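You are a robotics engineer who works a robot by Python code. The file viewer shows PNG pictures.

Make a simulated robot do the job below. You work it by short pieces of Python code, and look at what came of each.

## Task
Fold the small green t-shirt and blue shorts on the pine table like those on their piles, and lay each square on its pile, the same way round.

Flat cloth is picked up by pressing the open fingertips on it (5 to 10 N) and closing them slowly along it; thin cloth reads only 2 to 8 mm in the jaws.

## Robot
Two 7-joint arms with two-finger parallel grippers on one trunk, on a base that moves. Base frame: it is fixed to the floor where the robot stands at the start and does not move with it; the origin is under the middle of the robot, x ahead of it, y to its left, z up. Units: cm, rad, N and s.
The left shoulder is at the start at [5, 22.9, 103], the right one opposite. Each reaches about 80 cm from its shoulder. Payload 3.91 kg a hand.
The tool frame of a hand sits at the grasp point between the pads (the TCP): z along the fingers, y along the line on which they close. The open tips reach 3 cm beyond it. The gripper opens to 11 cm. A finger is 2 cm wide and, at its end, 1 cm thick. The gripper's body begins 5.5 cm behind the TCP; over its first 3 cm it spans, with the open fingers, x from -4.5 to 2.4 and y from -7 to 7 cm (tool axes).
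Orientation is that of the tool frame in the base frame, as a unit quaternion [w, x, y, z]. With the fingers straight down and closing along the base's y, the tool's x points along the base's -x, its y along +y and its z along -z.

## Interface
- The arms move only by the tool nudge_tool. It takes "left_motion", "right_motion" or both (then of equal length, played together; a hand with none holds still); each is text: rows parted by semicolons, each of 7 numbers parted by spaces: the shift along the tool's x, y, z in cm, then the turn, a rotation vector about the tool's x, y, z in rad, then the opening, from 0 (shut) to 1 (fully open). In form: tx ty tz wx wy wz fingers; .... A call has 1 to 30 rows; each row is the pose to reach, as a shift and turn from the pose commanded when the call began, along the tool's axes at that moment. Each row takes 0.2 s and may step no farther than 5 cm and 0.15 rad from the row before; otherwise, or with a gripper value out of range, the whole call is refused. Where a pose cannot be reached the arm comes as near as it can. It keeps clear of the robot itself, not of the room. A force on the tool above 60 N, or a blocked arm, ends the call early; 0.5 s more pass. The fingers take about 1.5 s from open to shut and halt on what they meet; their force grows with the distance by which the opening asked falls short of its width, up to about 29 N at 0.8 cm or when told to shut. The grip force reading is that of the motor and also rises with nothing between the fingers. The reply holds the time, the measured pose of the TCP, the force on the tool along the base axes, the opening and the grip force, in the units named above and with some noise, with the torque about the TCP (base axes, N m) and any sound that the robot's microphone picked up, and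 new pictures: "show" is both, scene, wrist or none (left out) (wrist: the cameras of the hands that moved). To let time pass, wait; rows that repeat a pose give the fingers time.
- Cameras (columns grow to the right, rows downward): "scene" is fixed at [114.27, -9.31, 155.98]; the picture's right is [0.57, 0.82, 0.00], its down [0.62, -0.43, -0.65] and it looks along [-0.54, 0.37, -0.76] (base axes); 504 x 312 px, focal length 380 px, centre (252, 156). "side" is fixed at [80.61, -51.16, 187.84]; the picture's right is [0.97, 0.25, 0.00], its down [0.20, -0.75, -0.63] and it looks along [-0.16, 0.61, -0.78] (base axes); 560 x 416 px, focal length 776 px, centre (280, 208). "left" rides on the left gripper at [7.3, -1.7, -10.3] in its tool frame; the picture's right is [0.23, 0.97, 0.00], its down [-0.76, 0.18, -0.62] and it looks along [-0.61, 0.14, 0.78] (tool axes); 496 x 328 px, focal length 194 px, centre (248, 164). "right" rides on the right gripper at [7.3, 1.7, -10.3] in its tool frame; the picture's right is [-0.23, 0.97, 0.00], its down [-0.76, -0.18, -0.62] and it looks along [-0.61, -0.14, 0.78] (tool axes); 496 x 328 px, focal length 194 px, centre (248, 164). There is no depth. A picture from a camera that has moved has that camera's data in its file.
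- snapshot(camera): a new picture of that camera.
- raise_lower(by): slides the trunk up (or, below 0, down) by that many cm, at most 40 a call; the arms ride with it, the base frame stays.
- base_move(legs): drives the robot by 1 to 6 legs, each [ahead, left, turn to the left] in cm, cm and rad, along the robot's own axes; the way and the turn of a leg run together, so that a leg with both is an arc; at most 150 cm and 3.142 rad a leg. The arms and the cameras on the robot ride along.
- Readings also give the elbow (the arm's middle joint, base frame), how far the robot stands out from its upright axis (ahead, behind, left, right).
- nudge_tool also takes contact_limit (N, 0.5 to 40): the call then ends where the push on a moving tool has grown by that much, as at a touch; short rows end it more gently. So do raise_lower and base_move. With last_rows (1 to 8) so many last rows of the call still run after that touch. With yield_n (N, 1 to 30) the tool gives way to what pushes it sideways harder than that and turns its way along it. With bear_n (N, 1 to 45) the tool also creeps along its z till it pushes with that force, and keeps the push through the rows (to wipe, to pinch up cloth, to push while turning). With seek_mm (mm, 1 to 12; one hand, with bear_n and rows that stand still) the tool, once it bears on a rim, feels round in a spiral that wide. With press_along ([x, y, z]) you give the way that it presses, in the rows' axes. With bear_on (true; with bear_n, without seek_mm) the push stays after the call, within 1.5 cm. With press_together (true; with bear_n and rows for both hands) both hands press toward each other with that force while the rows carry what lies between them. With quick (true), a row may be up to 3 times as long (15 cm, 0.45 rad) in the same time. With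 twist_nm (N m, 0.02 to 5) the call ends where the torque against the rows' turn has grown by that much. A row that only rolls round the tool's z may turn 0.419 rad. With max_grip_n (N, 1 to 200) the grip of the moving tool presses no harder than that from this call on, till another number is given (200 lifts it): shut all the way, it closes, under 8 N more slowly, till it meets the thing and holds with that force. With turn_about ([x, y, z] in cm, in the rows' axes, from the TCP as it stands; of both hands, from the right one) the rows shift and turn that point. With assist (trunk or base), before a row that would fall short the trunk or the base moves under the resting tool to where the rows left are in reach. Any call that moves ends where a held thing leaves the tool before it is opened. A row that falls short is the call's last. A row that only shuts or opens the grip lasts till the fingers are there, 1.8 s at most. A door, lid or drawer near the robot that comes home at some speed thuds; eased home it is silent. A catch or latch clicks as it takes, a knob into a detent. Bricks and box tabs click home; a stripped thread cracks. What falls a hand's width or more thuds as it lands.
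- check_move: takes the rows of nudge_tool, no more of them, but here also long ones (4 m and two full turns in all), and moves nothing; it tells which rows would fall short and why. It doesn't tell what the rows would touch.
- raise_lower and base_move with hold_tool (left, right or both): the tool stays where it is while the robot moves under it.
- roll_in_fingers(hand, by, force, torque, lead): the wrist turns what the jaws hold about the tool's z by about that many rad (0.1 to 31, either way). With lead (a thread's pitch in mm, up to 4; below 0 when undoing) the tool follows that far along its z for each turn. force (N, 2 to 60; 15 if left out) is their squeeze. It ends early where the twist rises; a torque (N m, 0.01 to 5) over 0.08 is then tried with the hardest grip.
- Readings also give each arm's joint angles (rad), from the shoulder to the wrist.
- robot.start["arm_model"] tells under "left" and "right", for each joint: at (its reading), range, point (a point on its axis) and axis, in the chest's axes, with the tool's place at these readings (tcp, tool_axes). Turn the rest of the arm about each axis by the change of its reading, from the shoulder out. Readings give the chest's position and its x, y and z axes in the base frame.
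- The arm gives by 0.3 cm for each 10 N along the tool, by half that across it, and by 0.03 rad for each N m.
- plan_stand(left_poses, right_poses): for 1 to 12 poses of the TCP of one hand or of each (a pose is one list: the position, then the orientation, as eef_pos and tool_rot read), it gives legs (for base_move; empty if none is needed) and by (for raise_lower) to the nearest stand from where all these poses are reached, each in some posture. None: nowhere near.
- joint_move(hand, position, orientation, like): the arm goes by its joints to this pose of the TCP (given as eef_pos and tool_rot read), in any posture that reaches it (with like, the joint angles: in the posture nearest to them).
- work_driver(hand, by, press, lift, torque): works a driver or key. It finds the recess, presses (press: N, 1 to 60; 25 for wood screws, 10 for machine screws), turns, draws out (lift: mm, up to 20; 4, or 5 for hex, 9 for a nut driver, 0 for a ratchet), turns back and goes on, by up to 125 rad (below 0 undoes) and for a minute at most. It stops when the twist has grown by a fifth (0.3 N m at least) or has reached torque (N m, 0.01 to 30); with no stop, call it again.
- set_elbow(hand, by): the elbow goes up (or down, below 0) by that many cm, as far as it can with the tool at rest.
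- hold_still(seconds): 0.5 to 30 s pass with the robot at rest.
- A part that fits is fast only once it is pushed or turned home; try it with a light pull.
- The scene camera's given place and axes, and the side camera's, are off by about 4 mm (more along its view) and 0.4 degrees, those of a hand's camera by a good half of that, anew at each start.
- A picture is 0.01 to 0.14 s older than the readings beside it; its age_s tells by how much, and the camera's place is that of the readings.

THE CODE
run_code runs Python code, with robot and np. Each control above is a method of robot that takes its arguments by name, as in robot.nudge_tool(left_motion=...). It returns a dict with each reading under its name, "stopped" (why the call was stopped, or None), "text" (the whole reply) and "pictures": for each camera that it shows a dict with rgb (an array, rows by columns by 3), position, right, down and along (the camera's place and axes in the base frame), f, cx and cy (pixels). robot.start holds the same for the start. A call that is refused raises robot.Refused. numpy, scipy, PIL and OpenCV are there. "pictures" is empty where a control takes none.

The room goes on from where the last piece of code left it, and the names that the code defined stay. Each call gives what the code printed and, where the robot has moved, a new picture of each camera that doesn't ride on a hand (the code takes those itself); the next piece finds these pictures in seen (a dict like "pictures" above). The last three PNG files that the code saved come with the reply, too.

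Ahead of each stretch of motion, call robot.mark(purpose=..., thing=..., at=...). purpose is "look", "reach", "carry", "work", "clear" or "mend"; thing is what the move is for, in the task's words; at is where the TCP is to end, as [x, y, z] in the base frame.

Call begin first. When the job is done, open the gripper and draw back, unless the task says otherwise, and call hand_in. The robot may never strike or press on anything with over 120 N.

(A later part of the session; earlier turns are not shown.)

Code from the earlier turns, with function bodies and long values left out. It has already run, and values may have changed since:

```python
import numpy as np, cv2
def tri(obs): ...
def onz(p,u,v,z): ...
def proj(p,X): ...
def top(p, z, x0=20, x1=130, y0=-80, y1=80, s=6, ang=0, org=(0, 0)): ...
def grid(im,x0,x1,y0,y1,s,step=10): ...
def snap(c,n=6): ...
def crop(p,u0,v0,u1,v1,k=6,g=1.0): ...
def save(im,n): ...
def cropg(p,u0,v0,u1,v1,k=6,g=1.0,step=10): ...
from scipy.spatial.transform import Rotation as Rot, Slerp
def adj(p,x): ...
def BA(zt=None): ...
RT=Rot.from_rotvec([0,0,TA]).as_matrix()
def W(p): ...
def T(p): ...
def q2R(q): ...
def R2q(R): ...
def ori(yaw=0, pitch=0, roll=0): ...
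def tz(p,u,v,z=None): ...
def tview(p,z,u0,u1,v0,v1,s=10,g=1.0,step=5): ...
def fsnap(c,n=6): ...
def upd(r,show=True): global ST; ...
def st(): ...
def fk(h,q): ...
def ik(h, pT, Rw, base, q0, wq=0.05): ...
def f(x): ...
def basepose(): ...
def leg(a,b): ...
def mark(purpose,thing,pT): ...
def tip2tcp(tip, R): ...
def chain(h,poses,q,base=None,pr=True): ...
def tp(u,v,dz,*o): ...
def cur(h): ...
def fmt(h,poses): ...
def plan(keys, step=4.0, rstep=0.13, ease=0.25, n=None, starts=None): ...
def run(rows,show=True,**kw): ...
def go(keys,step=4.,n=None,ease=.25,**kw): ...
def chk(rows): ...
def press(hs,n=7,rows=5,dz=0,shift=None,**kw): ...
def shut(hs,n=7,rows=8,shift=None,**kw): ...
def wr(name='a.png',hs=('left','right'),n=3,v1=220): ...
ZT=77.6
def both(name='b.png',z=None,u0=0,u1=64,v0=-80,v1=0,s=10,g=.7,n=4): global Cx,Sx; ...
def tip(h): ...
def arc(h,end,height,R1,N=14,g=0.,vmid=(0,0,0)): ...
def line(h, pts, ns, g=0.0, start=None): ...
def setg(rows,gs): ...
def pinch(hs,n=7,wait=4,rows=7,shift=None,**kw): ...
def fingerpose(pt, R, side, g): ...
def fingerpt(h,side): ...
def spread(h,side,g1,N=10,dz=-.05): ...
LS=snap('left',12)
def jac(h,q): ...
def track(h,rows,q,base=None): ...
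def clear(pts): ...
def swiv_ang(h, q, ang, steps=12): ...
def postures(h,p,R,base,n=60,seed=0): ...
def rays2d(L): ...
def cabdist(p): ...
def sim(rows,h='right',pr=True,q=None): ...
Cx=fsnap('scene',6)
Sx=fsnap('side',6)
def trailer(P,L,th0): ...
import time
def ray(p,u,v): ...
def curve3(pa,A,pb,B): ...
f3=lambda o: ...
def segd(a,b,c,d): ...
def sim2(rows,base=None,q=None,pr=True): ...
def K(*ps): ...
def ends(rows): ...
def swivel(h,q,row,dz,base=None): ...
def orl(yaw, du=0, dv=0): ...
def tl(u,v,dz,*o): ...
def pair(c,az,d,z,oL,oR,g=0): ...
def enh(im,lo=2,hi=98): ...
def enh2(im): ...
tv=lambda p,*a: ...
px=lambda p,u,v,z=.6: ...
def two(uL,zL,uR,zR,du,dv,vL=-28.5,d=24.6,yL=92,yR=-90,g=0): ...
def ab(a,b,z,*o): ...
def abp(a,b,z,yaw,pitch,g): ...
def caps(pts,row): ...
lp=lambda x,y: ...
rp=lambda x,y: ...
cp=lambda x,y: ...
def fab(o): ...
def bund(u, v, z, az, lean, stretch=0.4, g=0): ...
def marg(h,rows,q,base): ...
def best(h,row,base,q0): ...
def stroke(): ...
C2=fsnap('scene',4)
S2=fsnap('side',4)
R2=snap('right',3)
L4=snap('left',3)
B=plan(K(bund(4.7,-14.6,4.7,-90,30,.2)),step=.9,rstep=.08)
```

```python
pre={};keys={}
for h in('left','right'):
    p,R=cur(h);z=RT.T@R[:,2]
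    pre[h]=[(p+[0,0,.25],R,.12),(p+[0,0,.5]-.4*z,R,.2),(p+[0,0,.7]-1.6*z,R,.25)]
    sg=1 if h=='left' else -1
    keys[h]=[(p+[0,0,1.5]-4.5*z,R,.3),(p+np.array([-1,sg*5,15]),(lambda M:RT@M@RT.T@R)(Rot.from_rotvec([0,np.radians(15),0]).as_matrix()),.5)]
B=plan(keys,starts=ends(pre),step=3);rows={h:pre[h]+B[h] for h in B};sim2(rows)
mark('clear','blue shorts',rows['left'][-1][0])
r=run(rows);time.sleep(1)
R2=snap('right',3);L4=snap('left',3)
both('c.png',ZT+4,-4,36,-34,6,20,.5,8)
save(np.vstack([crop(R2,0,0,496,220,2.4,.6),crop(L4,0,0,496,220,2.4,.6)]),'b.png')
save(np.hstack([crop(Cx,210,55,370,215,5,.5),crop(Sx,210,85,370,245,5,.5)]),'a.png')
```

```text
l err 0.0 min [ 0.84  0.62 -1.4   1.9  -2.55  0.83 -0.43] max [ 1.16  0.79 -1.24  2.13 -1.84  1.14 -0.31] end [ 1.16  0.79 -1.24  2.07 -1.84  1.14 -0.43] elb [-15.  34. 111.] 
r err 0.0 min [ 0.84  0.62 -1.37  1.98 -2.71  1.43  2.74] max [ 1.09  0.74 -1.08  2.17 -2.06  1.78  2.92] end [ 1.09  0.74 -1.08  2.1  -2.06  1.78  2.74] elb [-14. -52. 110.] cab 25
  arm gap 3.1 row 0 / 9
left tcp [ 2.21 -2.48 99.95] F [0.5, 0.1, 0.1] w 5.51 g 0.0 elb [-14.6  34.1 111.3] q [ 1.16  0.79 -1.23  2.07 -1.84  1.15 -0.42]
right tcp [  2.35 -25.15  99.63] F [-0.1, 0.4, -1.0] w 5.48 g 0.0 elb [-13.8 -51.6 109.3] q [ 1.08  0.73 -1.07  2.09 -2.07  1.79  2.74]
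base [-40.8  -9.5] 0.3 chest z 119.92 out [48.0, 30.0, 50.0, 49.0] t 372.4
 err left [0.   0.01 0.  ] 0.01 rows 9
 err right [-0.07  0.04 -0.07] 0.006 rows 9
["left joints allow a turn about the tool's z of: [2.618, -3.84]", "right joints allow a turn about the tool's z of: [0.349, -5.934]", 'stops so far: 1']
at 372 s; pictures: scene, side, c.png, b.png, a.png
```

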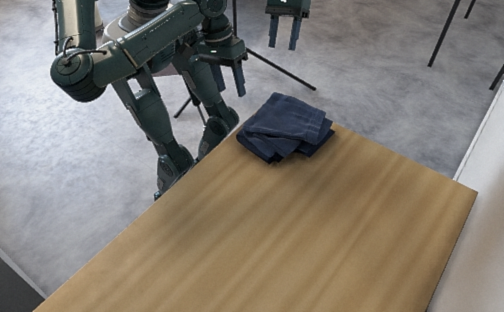

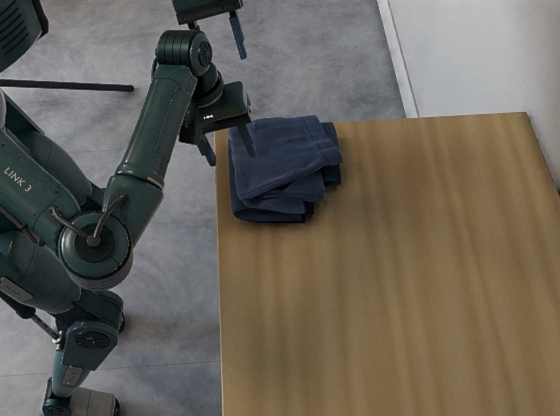

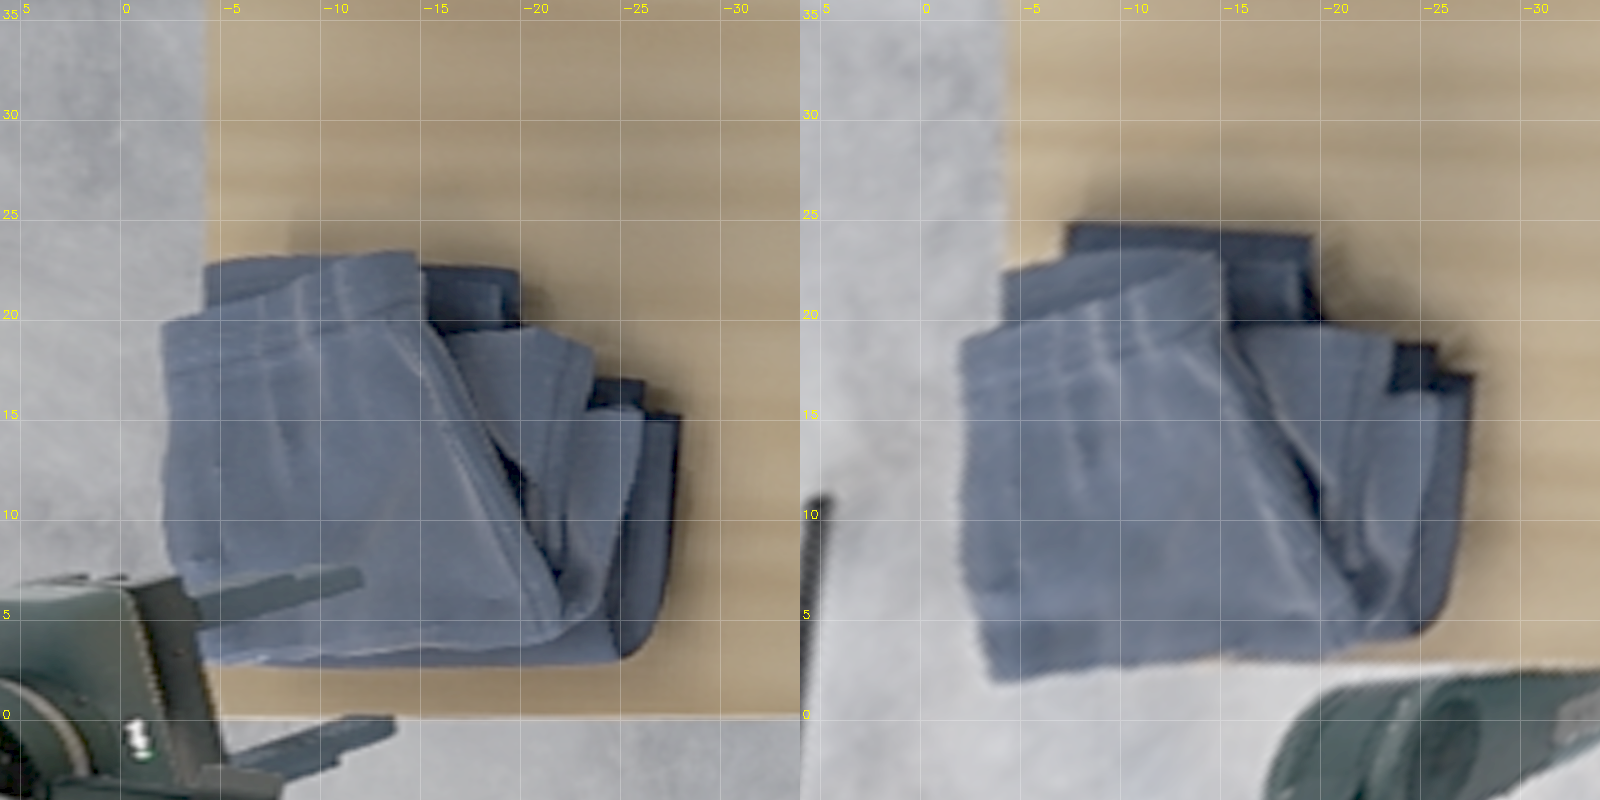

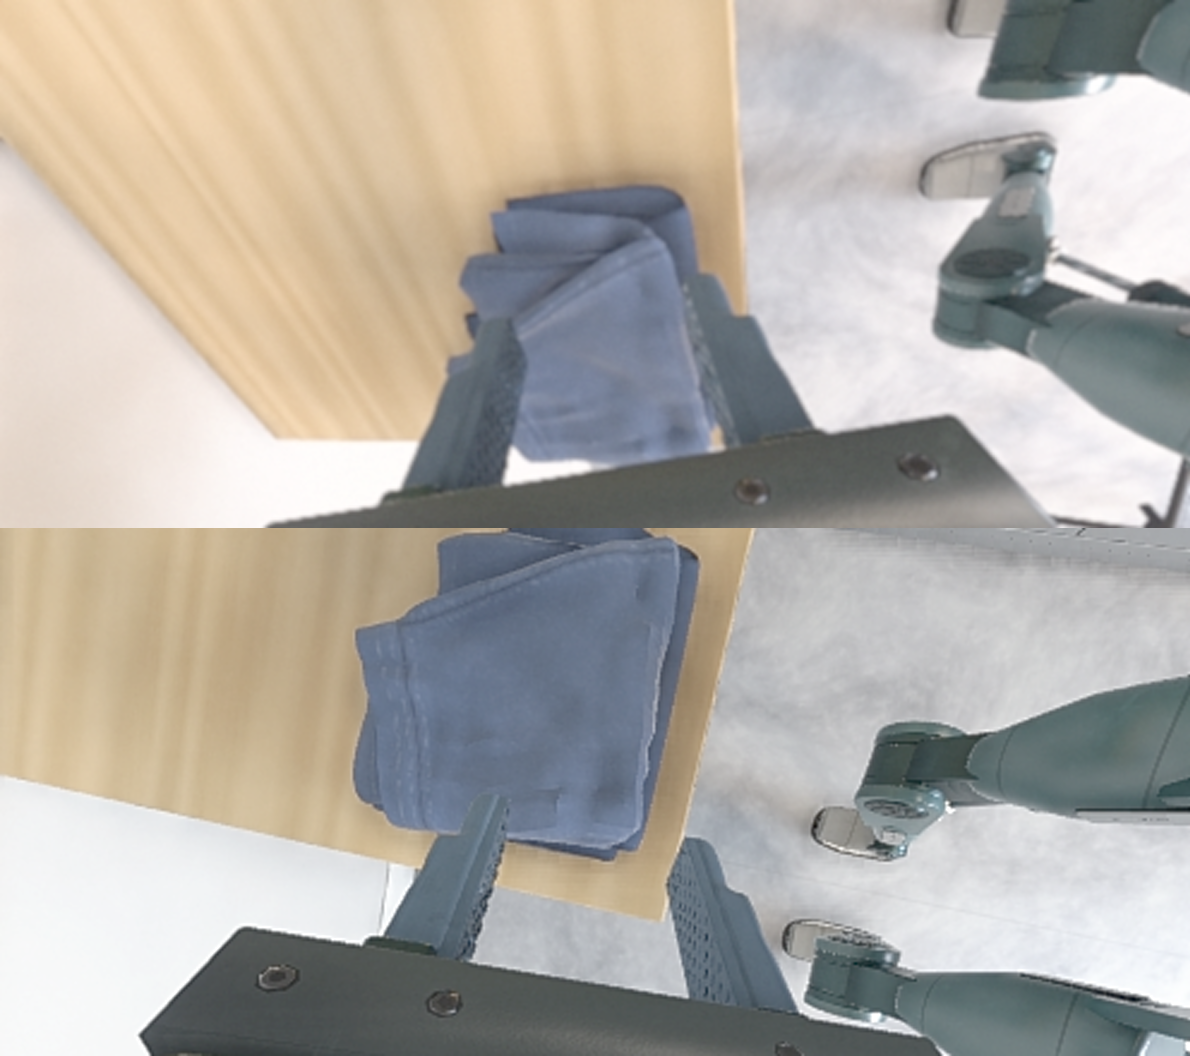

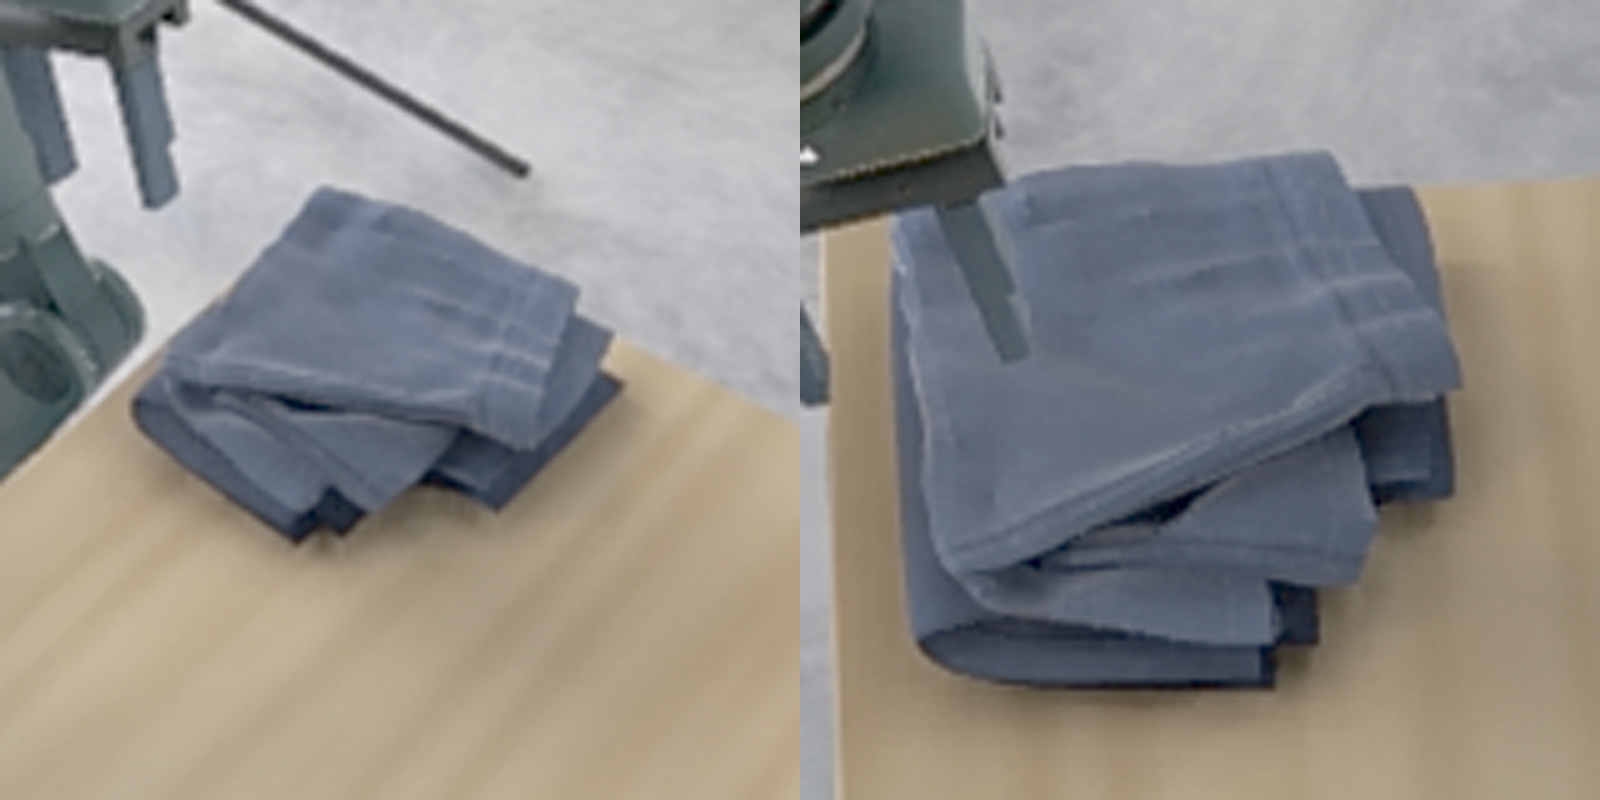

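```python
L4=snap('left',8)
cq=lambda x,y:(Cx,210+x/5,55+y/5);sq=lambda x,y:(Sx,210+(x-800)/5,85+y/5);lp=lambda x,y:(L4,x/2.4,(y-528)/2.4)
print('waist top-left',f3([cq(578,285),sq(1330,152),lp(388,823)]))
print('waist right',f3([cq(535,448),sq(1463,387),lp(356,628)]))
print('fold right',f3([cq(166,362),sq(945,567),lp(678,541)]))
print('fold left',f3([cq(322,186),lp(633,843)]))
print('leg hem',f3([cq(310,511),sq(1274,643)]),f3([cq(378,511),sq(1358,582)]))
print('pile waist corner',f3([cq(497,511),sq(1453,497)]),'pile hem',f3([cq(298,543),sq(1274,687)]))
save(np.hstack([tview(L4,ZT+5,-2,30,-28,2,24,.6,2),tview(LS,ZT+2.3,-2,30,-28,2,24,.6,2)]),'a.png')
save(crop(L4,130,0,310,160,6,.6),'b.png')
```

```text
waist top-left (array([19.4 , -3.13,  5.08]), array([0.19, 0.28, 0.14]))
waist right (array([ 23.59, -15.16,   4.73]), array([0.1 , 0.27, 0.18]))
fold right (array([  4.23, -22.55,   5.13]), array([0.38, 0.15, 0.26]))
fold left (array([ 2.77, -5.11,  5.4 ]), array([0.04, 0.04]))
leg hem (array([ 15.62, -24.25,   2.01]), array([0.21, 0.21])) (array([ 18.78, -22.52,   2.82]), array([0.09, 0.09]))
pile waist corner (array([ 22.99, -17.  ,   0.71]), array([0.12, 0.12])) pile hem (array([ 15.59, -25.09,   0.33]), array([0.08, 0.08]))
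at 372 s; pictures: a.png, b.png
```

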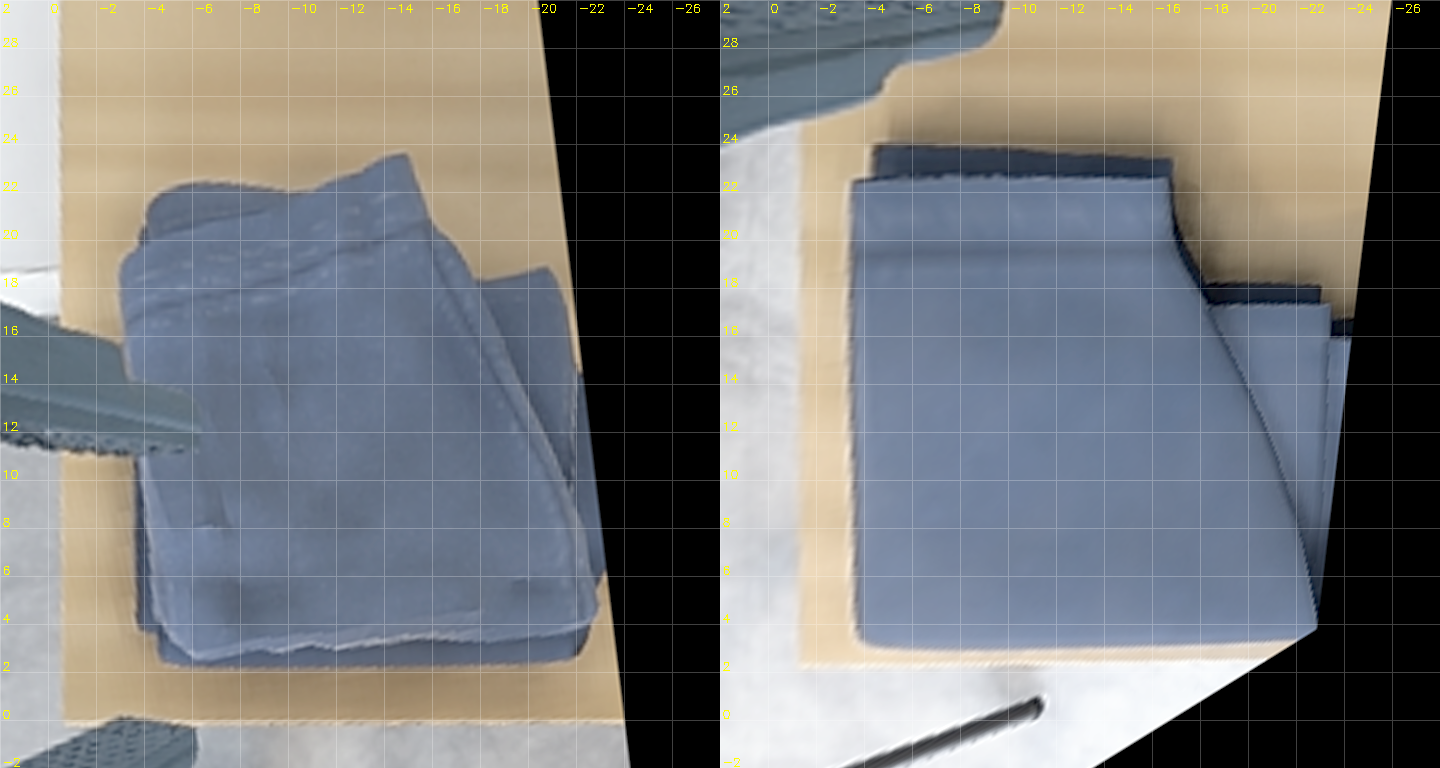

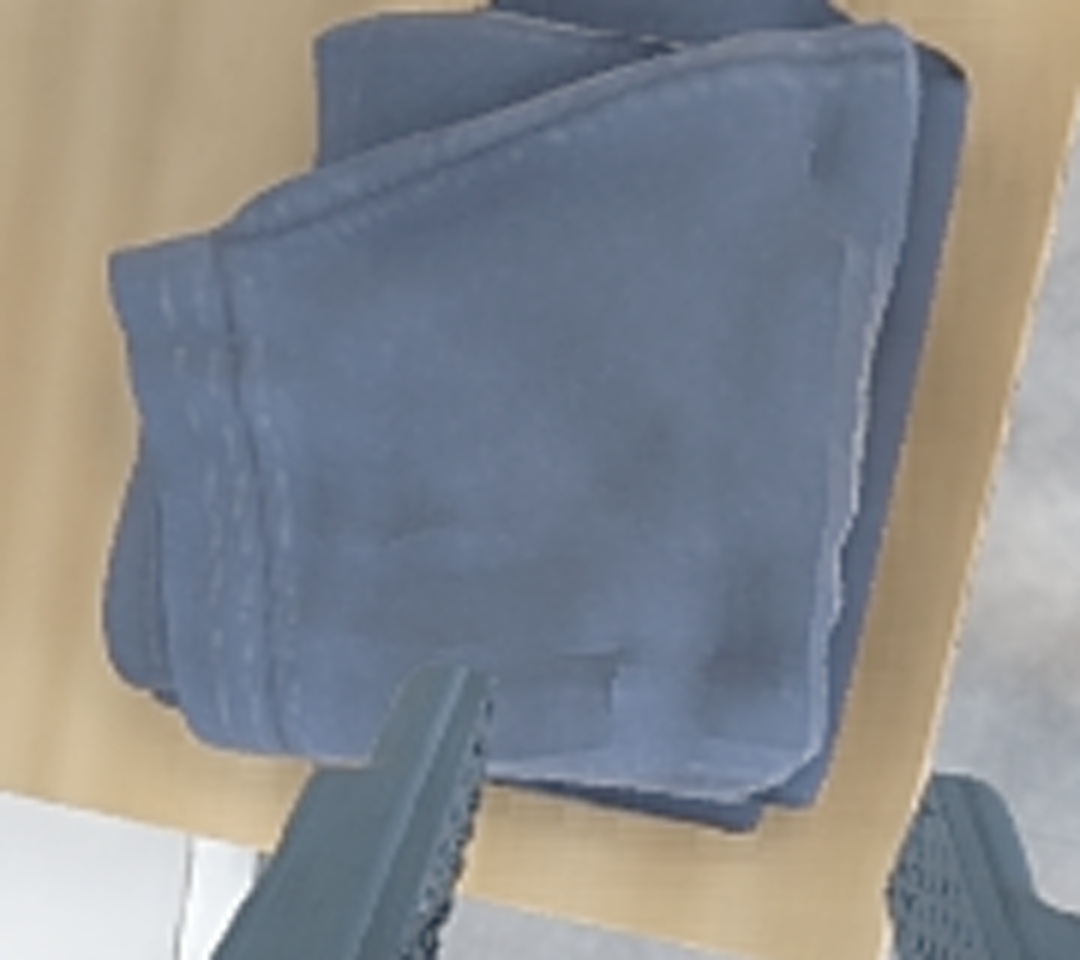

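```python
rows=plan({h:[(cur(h)[0]+np.array([-2,4 if h=='left' else -4,9]),cur(h)[1],1.0)] for h in('left','right')},step=2.5)
sim2(rows);mark('clear','blue shorts',rows['left'][-1][0])
r=run(rows);time.sleep(1)
both('c.png',ZT+4,-4,36,-34,6,20,.5,6)
R2=snap('right',3);save(crop(R2,0,0,496,220,2.4,.6),'b.png')
```

```text
l err 0.0 min [ 1.18  0.81 -1.22  2.09 -1.81  1.17 -0.42] max [ 1.31  0.92 -1.09  2.16 -1.59  1.29 -0.41] end [ 1.31  0.92 -1.09  2.16 -1.59  1.29 -0.42] elb [-16.  37. 116.] 
r err 0.0 min [ 1.1   0.75 -1.05  2.11 -2.04  1.81  2.73] max [ 1.22  0.83 -0.9   2.17 -1.81  1.94  2.74] end [ 1.22  0.83 -0.9   2.17 -1.81  1.94  2.73] elb [-14. -54. 114.] cab 22
  arm gap 13.8 row 0 / 5
left tcp [  0.2    1.55 108.83] F [0.1, -0.2, 0.1] w 10.96 g 0.1 elb [-16.5  37.1 115.4] q [ 1.3   0.92 -1.09  2.16 -1.59  1.29 -0.44]
right tcp [  0.37 -29.12 108.59] F [-0.2, 0.0, -1.0] w 10.99 g 0.0 elb [-15.2 -55.6 117.3] q [ 1.4   0.9  -1.12  2.17 -1.74  1.81  2.76]
base [-40.8  -9.5] 0.3 chest z 119.85 out [48.0, 30.0, 54.0, 53.0] t 373.8
 err left [-0.01  0.03 -0.12] 0.006 rows 5
 err right [ 0.03  0.03 -0.04] 0.003 rows 5
["left joints allow a turn about the tool's z of: [2.443, -3.316]", "right joints allow a turn about the tool's z of: [0.175, -5.76]", 'stops so far: 1']
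at 374 s; pictures: scene, side, c.png, b.png
```

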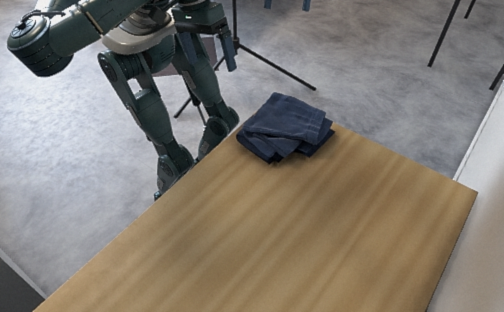

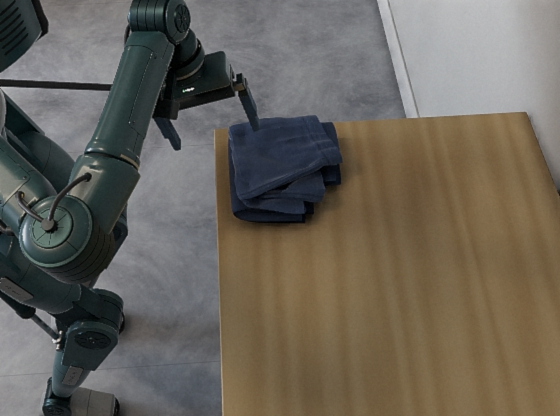

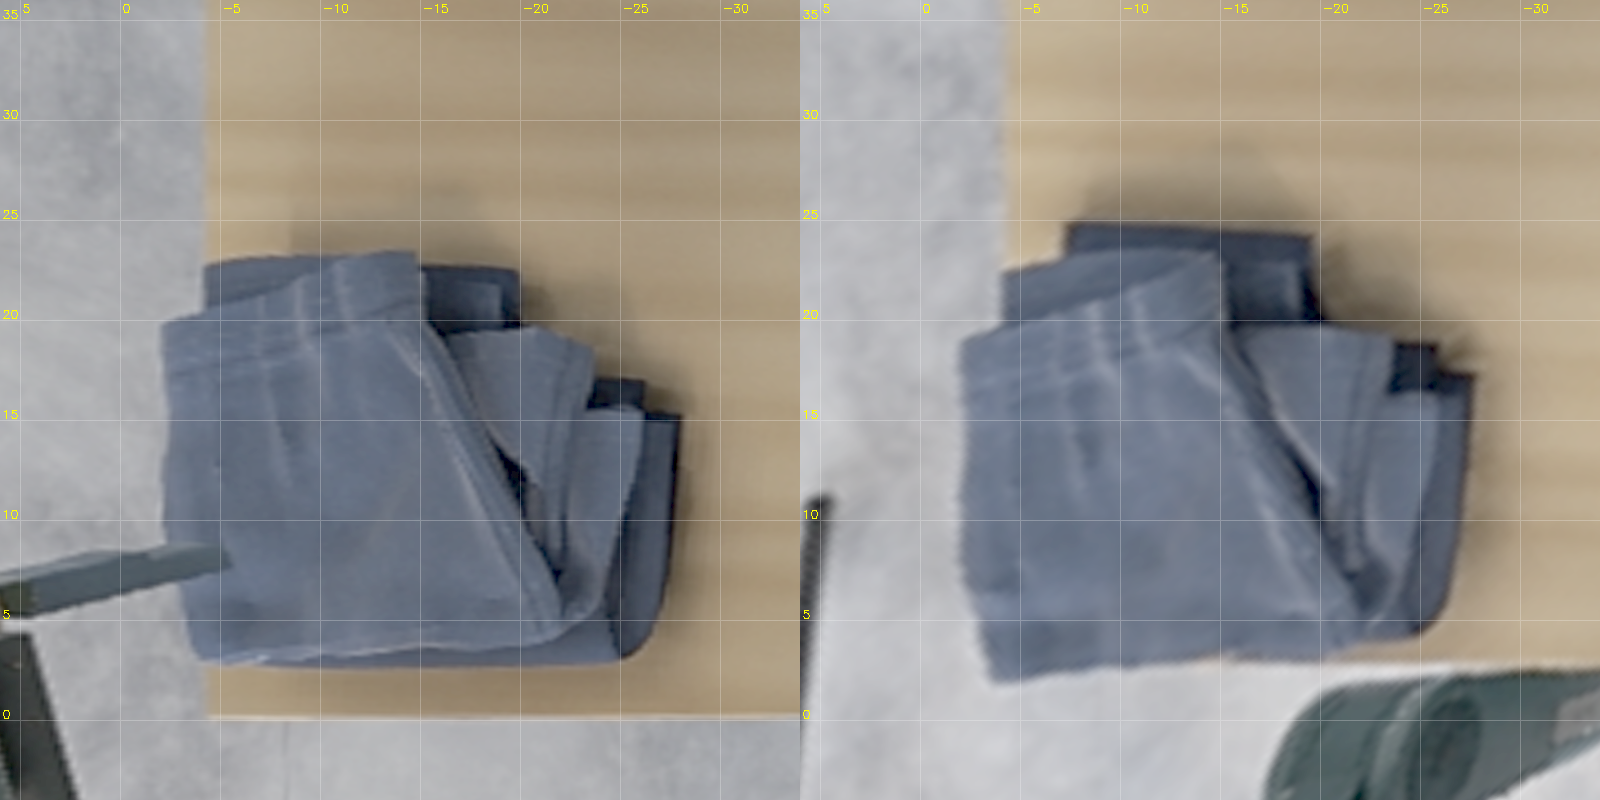

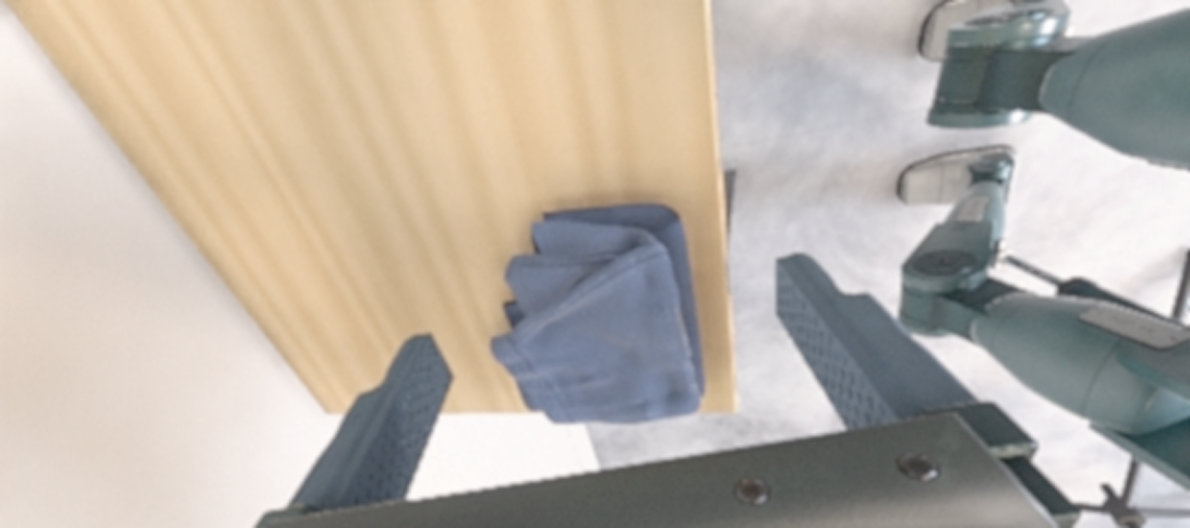

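```python
from PIL import Image
ims={}
for c in ["scene","side","left","right"]:
    r=robot.snapshot(camera=c)
    ims[c]=r["pictures"][c]["rgb"]
print(r["text"][:1500])
def up(a,k=2):
    im=Image.fromarray(np.asarray(a).astype(np.uint8)); return im.resize((im.width*k,im.height*k),Image.LANCZOS)
up(ims["scene"]).save("final_scene.png")
up(ims["side"]).save("final_side.png")
a=up(ims["left"]);b=up(ims["right"])
m=Image.new("RGB",(a.width+b.width,max(a.height,b.height)));m.paste(a,(0,0));m.paste(b,(a.width,0));m.save("final_wrists.png")
```

```text
taken
at 374 s; pictures: final_scene.png, final_side.png, final_wrists.png
```

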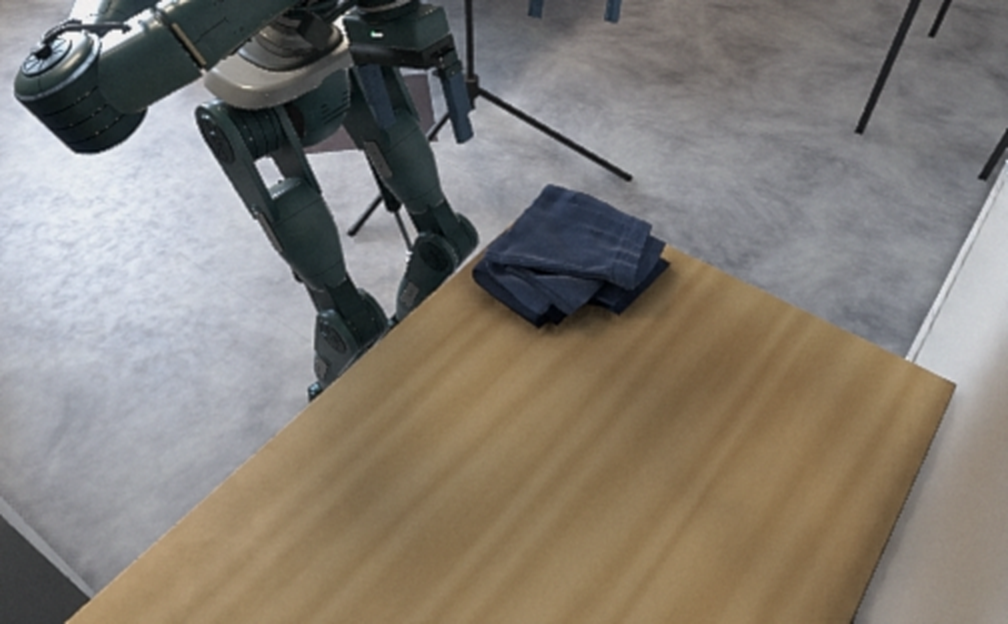

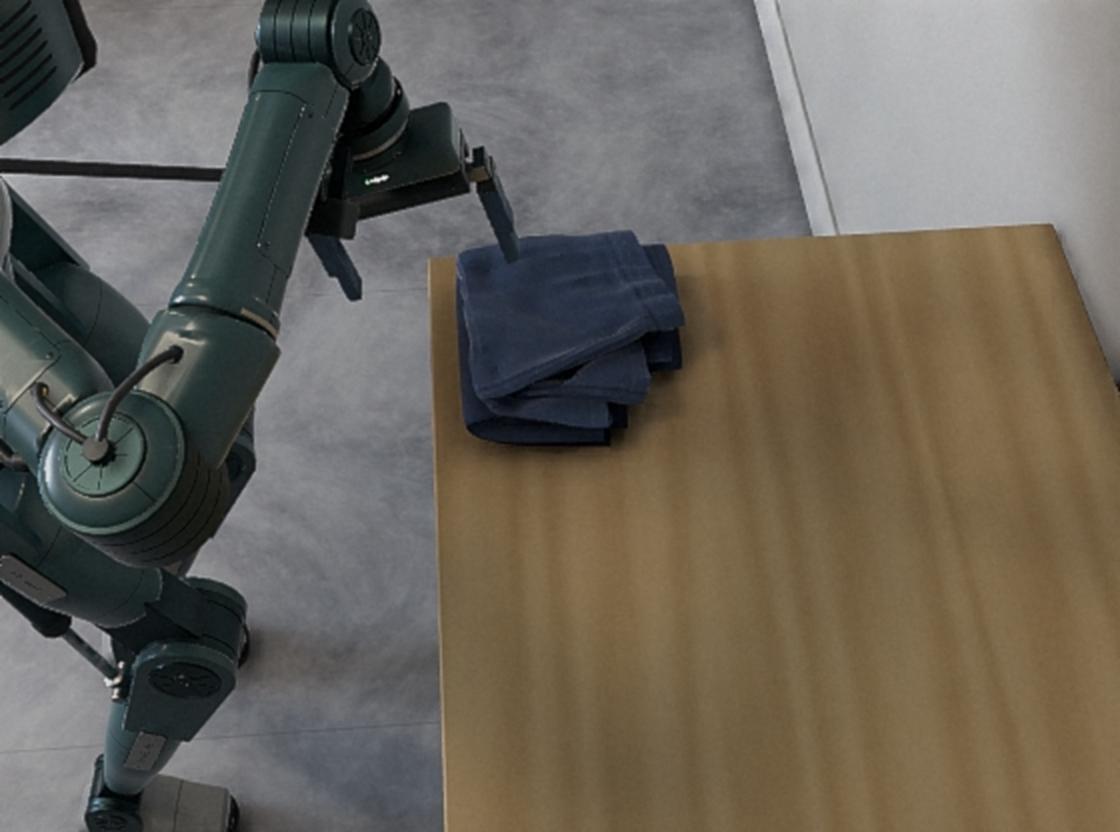

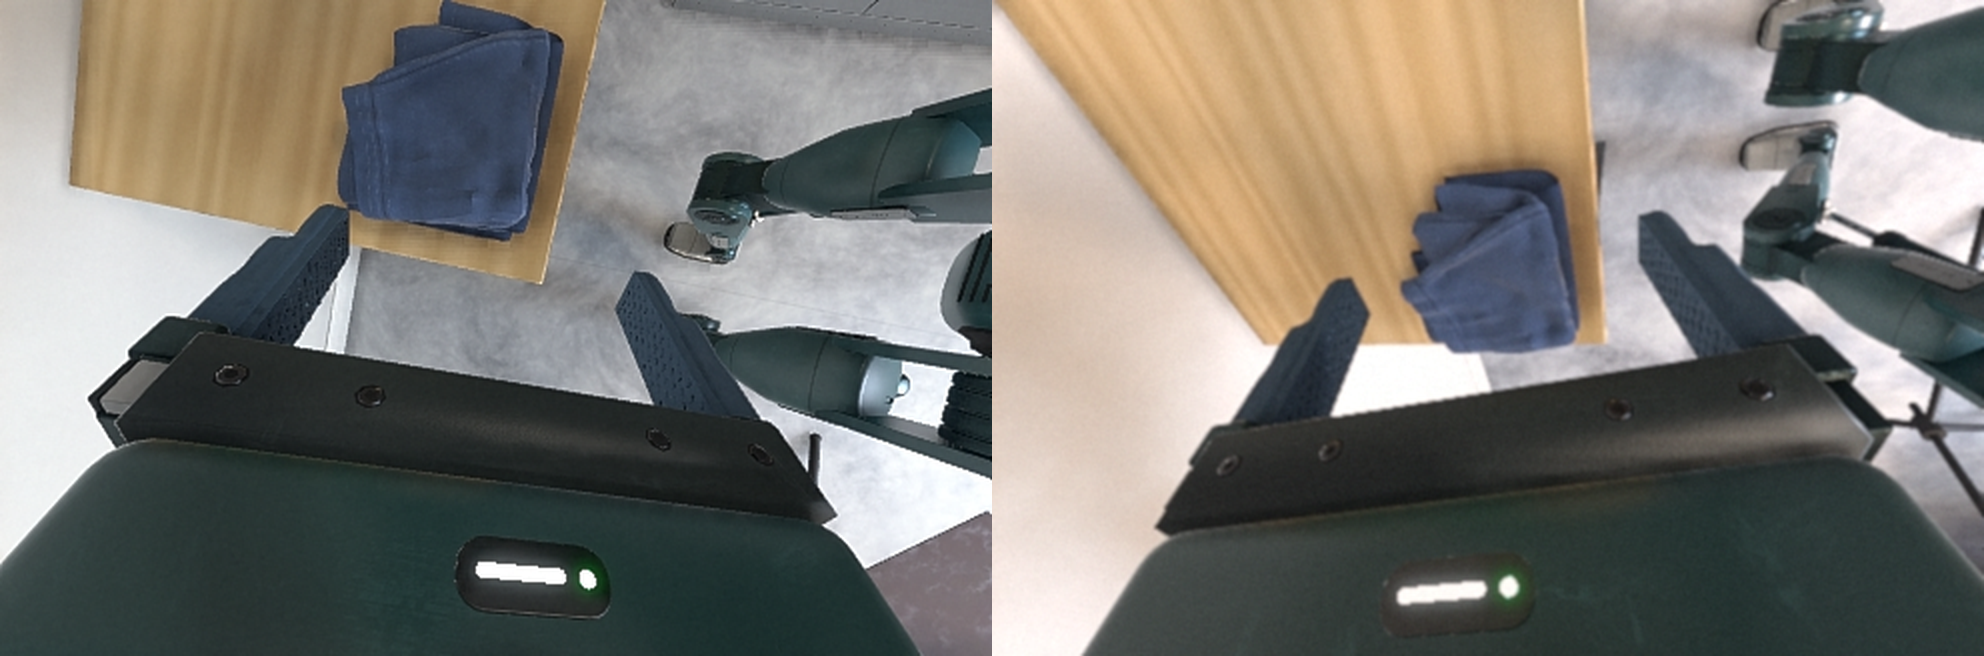

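Request:
hand_in()

```text
Handed in.
```

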